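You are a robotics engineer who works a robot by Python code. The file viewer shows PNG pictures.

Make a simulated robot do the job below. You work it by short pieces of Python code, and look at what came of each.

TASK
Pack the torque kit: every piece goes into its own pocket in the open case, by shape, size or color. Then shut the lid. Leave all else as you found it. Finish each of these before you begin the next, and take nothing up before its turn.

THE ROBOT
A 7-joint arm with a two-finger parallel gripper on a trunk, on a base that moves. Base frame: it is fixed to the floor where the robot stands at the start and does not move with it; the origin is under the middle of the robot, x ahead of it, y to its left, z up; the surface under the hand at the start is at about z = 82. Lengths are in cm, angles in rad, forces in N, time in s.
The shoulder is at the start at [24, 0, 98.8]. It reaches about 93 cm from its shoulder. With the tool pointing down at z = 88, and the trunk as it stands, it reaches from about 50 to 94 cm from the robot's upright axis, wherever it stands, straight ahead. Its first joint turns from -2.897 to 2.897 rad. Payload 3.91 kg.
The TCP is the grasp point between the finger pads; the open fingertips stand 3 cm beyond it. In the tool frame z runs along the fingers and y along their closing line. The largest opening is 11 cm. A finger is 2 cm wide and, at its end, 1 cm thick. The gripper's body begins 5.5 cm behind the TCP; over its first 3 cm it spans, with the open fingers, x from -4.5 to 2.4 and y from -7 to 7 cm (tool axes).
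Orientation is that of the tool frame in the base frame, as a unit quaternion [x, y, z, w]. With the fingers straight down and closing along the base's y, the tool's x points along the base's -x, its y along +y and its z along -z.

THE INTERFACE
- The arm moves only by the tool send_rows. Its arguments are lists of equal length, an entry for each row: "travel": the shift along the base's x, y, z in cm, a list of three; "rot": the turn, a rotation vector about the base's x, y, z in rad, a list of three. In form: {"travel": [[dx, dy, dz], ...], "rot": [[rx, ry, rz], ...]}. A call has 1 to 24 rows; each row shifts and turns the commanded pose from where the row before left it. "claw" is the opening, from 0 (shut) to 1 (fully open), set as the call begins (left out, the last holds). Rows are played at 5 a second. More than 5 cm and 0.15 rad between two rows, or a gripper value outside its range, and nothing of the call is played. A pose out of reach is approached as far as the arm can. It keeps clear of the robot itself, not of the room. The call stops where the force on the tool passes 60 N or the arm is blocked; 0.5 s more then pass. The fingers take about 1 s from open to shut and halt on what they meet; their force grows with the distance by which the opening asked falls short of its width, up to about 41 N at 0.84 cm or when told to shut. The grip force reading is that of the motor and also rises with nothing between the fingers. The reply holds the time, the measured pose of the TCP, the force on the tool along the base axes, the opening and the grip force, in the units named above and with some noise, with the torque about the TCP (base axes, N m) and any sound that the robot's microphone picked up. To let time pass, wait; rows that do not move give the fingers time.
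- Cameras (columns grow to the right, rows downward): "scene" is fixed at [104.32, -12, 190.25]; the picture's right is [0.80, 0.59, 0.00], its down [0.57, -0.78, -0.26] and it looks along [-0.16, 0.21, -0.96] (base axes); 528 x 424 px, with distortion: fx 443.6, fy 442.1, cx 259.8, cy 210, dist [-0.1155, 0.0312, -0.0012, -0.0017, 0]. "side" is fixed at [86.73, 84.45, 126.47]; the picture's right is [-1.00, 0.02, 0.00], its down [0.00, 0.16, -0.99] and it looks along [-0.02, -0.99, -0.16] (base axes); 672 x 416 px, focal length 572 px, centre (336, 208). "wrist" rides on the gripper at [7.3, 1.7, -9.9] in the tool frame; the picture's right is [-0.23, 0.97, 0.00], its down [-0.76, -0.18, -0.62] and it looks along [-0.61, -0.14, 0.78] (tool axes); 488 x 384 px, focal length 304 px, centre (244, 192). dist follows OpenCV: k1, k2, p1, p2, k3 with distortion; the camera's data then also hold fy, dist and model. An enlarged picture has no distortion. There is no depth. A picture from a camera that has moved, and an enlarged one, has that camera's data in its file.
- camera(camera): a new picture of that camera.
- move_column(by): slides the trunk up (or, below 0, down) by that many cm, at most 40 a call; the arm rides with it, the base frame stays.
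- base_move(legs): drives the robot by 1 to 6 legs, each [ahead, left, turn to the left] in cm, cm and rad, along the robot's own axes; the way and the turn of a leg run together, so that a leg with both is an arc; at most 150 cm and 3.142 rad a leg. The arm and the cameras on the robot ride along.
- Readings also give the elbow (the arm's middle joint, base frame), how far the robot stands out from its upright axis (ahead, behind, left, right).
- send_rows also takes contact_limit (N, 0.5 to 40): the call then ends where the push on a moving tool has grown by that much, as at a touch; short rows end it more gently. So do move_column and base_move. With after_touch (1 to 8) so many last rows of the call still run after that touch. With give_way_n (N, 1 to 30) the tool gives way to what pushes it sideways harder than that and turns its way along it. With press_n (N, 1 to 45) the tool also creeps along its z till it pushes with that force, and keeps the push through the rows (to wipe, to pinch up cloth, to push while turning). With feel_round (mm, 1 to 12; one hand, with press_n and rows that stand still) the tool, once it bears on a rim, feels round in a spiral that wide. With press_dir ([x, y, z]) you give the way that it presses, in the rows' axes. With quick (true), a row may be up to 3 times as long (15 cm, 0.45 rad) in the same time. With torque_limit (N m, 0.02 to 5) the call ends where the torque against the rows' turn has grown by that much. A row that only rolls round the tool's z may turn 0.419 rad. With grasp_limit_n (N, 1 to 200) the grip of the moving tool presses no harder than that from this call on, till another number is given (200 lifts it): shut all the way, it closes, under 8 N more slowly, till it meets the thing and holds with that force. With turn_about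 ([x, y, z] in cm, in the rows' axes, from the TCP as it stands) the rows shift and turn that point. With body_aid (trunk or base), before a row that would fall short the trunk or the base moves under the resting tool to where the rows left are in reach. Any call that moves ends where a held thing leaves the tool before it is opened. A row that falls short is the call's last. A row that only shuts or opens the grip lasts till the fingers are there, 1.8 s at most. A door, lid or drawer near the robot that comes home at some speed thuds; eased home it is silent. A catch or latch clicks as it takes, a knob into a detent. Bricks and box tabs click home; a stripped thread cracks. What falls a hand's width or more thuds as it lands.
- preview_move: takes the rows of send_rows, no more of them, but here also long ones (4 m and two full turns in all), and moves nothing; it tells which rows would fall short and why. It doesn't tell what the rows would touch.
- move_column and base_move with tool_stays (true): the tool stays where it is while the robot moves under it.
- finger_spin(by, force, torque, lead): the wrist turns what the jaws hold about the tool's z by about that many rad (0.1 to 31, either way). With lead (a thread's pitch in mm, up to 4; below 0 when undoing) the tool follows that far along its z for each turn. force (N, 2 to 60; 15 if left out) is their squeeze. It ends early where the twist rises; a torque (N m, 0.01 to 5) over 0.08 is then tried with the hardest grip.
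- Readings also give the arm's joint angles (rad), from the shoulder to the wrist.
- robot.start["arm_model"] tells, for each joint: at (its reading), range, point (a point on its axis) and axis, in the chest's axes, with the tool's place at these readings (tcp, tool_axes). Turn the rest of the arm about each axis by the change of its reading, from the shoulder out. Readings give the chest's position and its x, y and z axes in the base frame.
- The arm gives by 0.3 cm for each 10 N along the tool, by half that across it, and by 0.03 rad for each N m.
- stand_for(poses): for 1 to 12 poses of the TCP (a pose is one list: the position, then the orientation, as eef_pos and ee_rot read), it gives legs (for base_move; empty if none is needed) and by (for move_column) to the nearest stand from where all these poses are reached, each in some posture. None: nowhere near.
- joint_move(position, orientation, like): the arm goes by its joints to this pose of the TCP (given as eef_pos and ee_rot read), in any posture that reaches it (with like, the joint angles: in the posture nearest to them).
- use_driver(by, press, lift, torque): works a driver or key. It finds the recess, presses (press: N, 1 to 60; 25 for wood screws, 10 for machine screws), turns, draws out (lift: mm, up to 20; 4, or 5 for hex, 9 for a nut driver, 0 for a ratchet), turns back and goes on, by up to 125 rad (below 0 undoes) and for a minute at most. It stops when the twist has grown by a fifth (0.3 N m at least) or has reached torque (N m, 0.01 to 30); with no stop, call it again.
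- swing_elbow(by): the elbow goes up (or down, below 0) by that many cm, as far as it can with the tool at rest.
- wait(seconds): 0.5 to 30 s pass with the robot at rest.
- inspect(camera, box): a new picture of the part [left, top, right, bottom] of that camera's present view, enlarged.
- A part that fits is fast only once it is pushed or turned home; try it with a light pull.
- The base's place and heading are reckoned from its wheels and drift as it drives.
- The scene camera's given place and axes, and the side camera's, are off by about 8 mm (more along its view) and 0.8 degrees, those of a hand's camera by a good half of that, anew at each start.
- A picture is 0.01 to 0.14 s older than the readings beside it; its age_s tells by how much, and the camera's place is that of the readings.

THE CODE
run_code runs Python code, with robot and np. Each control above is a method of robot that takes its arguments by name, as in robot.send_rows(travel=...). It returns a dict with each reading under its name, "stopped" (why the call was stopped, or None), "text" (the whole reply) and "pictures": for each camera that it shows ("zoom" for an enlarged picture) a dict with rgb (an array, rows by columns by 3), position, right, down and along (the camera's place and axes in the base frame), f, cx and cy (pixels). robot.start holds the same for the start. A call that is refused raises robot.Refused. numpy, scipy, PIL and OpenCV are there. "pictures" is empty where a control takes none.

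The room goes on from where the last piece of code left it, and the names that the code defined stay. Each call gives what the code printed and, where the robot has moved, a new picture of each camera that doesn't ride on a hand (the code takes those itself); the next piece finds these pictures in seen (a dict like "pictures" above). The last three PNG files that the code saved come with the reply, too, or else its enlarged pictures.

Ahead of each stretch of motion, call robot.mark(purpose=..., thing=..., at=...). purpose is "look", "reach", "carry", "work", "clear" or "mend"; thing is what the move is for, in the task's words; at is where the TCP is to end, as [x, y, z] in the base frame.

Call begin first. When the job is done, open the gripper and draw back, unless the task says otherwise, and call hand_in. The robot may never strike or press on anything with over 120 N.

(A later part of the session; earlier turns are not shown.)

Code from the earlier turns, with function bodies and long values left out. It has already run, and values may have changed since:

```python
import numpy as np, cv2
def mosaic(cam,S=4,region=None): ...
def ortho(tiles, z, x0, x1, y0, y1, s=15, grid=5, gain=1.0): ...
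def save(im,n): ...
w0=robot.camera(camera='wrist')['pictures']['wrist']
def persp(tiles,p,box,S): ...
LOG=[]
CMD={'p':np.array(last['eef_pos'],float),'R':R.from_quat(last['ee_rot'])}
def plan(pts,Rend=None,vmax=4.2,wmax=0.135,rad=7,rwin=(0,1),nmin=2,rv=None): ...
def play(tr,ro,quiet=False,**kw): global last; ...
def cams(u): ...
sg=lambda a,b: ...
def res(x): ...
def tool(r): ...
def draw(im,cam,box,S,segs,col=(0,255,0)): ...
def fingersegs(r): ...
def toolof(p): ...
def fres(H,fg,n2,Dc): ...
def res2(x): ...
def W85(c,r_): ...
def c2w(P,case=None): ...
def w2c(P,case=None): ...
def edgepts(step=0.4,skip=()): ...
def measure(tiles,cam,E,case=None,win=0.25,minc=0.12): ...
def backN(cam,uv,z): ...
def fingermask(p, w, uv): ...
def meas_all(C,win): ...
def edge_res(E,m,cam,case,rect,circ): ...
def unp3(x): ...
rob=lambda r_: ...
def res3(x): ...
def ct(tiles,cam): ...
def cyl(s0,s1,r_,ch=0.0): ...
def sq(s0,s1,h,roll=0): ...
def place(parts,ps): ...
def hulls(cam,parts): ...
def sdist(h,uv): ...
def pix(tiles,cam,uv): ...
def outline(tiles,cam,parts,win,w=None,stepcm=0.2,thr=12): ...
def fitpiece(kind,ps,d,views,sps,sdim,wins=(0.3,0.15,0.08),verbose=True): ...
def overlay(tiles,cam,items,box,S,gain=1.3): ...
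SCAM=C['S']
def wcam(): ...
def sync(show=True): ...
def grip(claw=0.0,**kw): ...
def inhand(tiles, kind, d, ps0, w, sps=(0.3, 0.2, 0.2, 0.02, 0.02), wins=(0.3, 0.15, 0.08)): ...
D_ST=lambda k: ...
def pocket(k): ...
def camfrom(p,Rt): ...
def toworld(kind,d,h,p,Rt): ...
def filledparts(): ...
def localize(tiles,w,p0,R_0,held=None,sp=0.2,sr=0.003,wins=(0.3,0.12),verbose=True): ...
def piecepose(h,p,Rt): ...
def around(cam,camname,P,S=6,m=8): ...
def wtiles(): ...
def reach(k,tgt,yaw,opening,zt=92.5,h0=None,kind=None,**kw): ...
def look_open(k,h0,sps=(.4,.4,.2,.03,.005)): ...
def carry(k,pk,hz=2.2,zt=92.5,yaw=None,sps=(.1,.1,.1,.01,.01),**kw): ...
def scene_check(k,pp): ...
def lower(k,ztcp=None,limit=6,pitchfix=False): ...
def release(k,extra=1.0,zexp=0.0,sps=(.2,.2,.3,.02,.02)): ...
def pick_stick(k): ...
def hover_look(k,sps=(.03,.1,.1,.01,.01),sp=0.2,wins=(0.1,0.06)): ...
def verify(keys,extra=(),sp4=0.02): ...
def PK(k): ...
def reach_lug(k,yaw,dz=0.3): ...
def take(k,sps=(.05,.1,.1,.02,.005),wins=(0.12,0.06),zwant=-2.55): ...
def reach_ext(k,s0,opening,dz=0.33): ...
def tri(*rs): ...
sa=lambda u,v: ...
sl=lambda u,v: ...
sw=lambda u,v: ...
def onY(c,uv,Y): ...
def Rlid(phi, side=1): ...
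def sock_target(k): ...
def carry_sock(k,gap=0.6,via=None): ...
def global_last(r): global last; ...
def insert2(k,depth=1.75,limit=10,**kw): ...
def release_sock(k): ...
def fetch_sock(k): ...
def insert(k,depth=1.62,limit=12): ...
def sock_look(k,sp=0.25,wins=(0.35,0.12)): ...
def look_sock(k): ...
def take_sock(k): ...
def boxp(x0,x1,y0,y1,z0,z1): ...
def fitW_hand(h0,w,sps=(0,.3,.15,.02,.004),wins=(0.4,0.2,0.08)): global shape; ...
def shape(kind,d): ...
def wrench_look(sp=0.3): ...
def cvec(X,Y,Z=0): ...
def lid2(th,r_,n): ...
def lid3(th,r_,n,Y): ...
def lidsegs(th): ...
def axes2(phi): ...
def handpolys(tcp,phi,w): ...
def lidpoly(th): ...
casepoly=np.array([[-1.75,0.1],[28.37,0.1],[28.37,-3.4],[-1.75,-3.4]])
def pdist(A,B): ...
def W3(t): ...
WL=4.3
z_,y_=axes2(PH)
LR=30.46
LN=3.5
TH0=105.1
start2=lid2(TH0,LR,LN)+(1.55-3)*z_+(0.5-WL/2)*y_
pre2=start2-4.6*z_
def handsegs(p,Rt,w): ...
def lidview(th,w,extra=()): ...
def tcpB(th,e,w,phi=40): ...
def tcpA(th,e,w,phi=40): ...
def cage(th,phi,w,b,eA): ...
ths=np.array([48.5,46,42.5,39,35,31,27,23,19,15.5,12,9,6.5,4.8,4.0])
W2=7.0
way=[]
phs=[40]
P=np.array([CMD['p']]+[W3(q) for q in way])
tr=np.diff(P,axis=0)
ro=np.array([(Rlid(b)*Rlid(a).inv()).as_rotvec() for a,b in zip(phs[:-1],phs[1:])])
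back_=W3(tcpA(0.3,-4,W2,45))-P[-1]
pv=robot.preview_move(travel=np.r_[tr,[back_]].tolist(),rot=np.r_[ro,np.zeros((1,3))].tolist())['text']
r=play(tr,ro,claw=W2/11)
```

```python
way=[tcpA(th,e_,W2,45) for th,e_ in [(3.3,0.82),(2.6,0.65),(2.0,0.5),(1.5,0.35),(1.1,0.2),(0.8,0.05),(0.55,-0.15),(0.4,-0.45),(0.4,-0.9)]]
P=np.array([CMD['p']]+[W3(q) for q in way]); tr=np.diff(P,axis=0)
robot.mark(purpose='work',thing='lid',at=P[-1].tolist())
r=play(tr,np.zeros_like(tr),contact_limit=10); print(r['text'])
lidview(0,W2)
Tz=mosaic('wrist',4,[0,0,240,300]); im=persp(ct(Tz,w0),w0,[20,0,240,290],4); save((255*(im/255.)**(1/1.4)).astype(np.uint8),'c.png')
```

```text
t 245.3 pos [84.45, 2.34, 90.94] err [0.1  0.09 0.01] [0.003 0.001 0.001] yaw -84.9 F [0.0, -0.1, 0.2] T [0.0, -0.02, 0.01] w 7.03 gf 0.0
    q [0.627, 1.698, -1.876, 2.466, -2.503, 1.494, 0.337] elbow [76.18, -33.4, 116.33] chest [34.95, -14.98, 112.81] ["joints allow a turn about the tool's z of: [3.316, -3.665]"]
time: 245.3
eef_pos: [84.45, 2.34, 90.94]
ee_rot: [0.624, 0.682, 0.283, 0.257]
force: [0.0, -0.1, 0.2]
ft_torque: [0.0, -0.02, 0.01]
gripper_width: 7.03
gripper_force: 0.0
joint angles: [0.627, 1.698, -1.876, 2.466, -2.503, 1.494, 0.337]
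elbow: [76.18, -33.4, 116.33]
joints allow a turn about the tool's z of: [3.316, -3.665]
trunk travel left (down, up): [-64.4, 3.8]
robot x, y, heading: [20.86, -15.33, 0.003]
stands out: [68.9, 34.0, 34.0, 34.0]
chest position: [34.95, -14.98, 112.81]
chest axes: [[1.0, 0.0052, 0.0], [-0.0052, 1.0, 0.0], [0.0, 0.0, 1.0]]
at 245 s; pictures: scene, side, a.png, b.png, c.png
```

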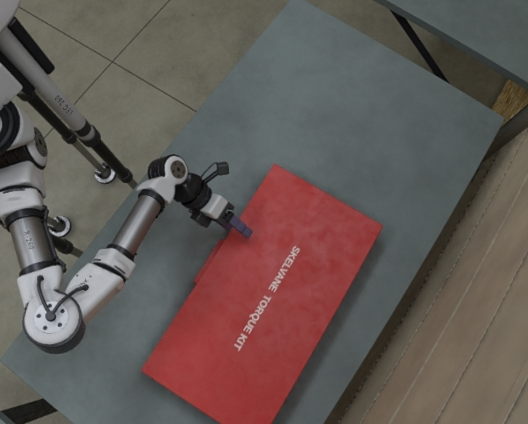

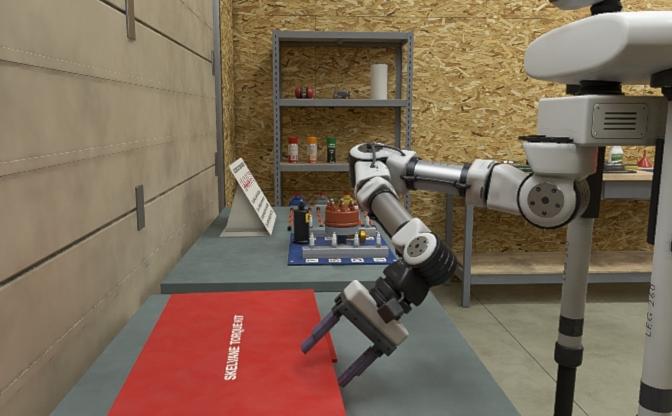

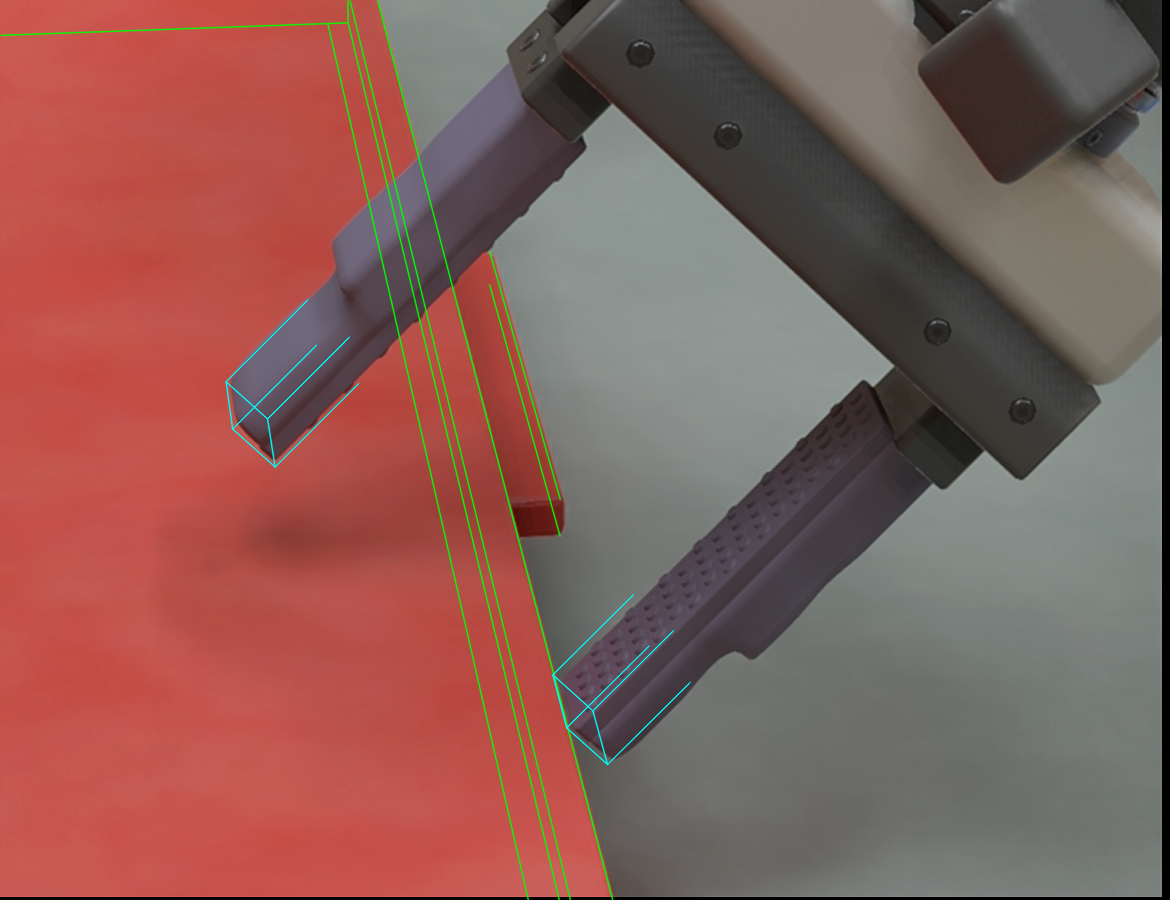

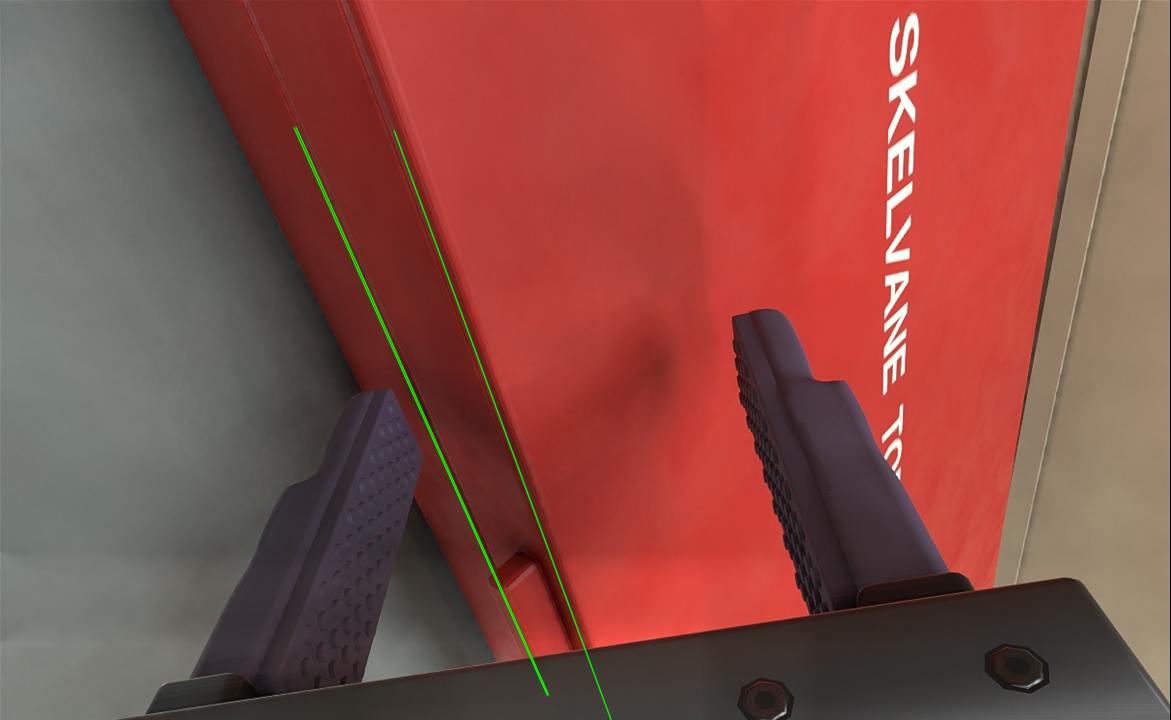

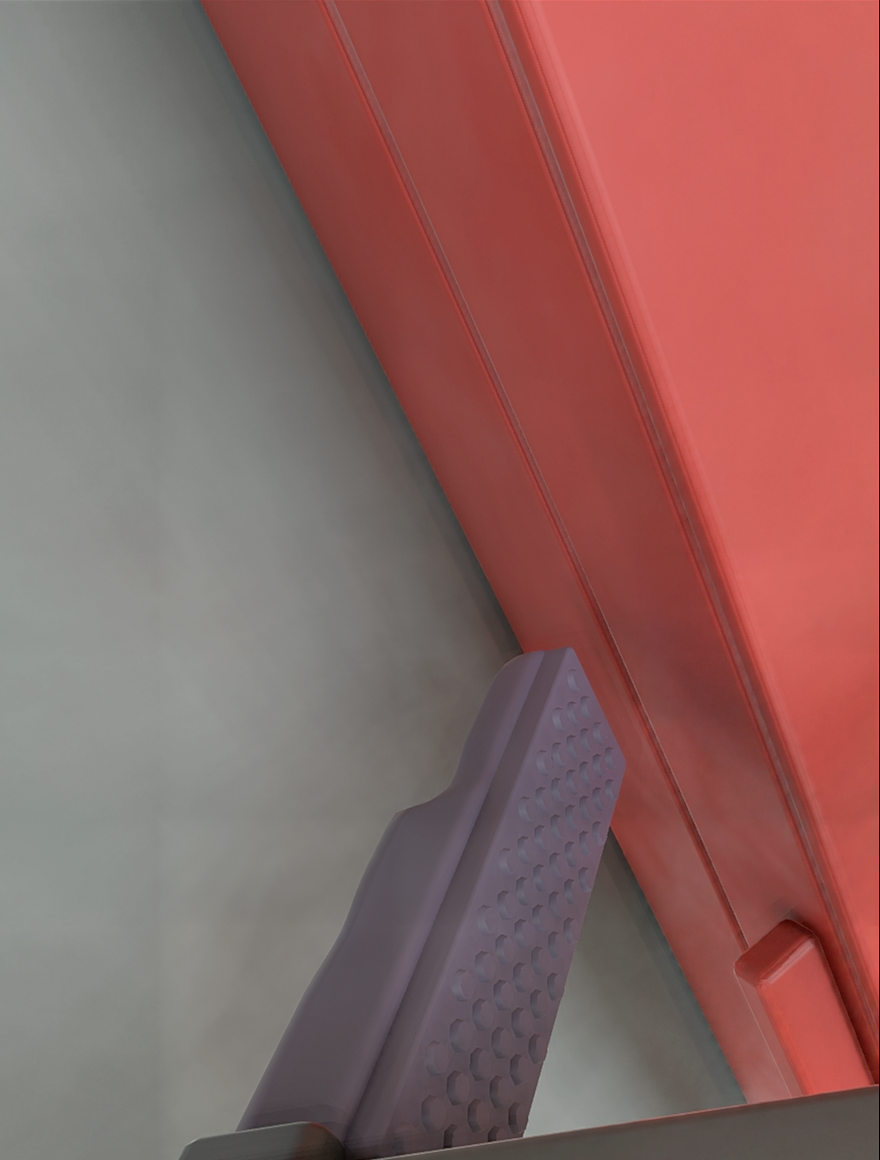

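```python
p=CMD['p']; pts=[p+cvec(-3,0,4.5),np.array([76,2,105.])]
tr,ro=plan(pts,Rlid(5),rad=4,rwin=(0.1,1.0),vmax=3.2)
pv=robot.preview_move(travel=tr.tolist(),rot=ro.tolist())['text']; print(len(tr),pv); assert 'every row' in pv
robot.mark(purpose='clear',thing='lid',at=[76,2,105])
r=play(tr,ro,claw=1.0)
Ts=mosaic('scene',3); im=ortho(ct(Ts,SCAM),89.0,55,135,-60,50,s=11,grid=0)
for a,b in [(c2w([-1.78,-33.24,3.6]),c2w([-1.78,23.87,3.6])),(c2w([-1.78,23.87,3.6]),c2w([28.4,23.87,3.6])),(c2w([-1.78,-33.24,3.6]),c2w([28.4,-33.24,3.6])),(c2w([28.4,-33.24,3.6]),c2w([28.4,23.87,3.6]))]:
    cv2.line(im,(int((50-a[1])*11),int((135-a[0])*11)),(int((50-b[1])*11),int((135-b[0])*11)),(0,255,0),1)
save(im,'a.png')
print([l for L in LOG for l in L['text'].split('\n') if 'sound' in l or 'thud' in l or 'click' in l or 'heard' in l])
```

```text
8 every row is in reach
t 247.2 pos [75.8, 2.29, 105.13] err [-0.2   0.29  0.13] [0.005 0.007 0.006] yaw -84.5 F [-0.8, 0.1, 0.2] T [-0.02, 0.01, 0.0] w 10.98 gf 0.0
    q [0.679, 1.794, -1.272, 2.292, -1.29, 1.634, -0.009] elbow [73.99, -34.03, 121.76] chest [34.95, -14.98, 112.81] ["joints allow a turn about the tool's z of: [3.142, -2.967]"]
[]
at 247 s; pictures: scene, side, a.png
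```

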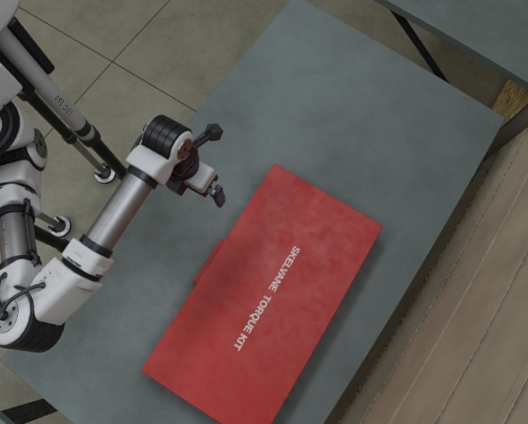

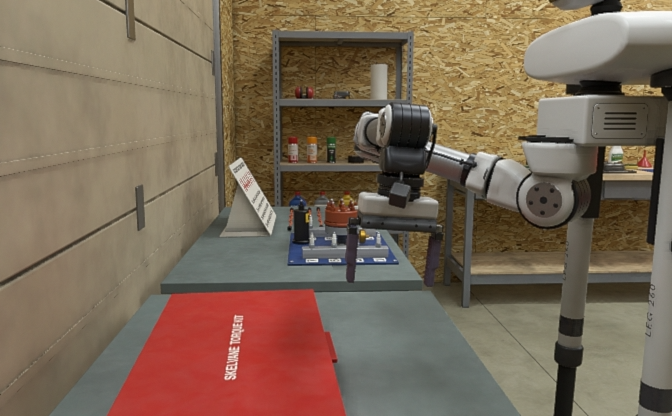

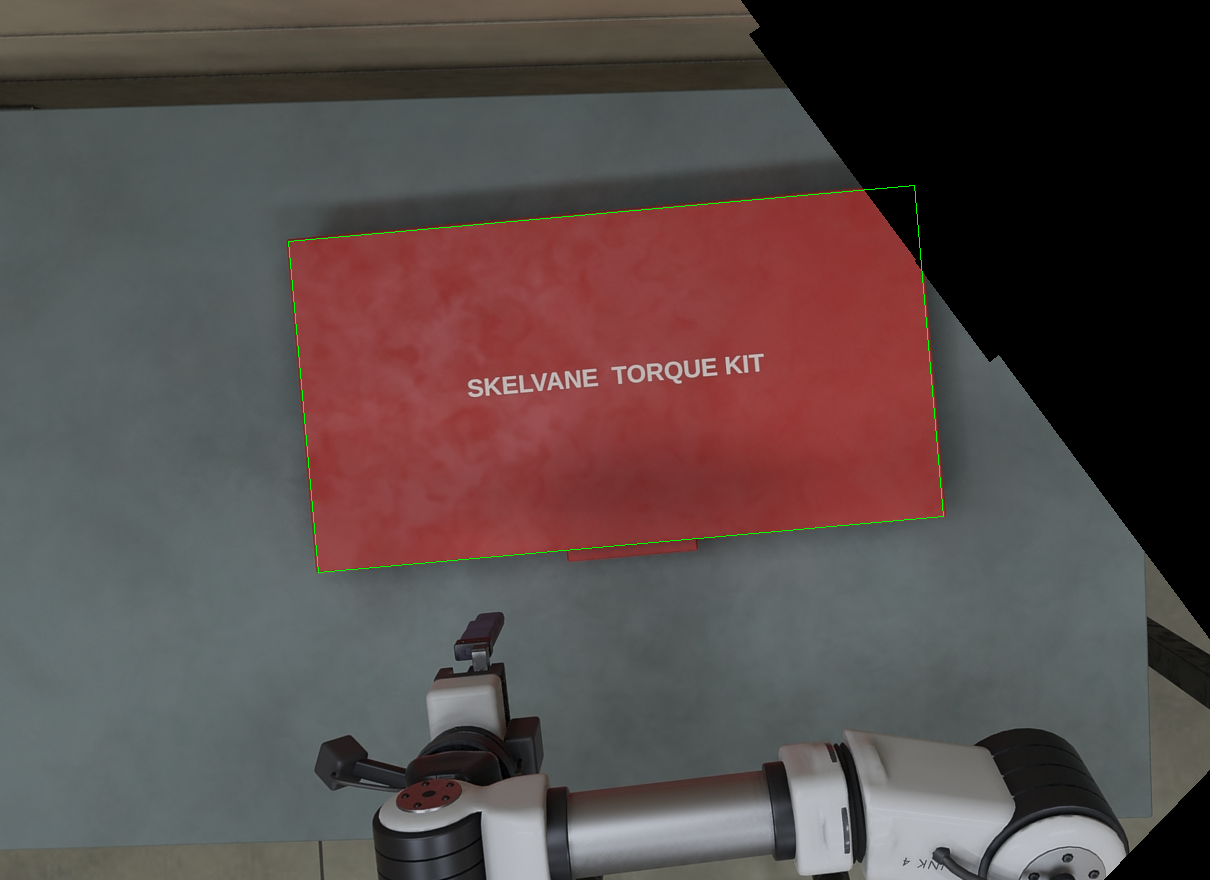

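Request:
hand_in()

```text
Handed in.
```

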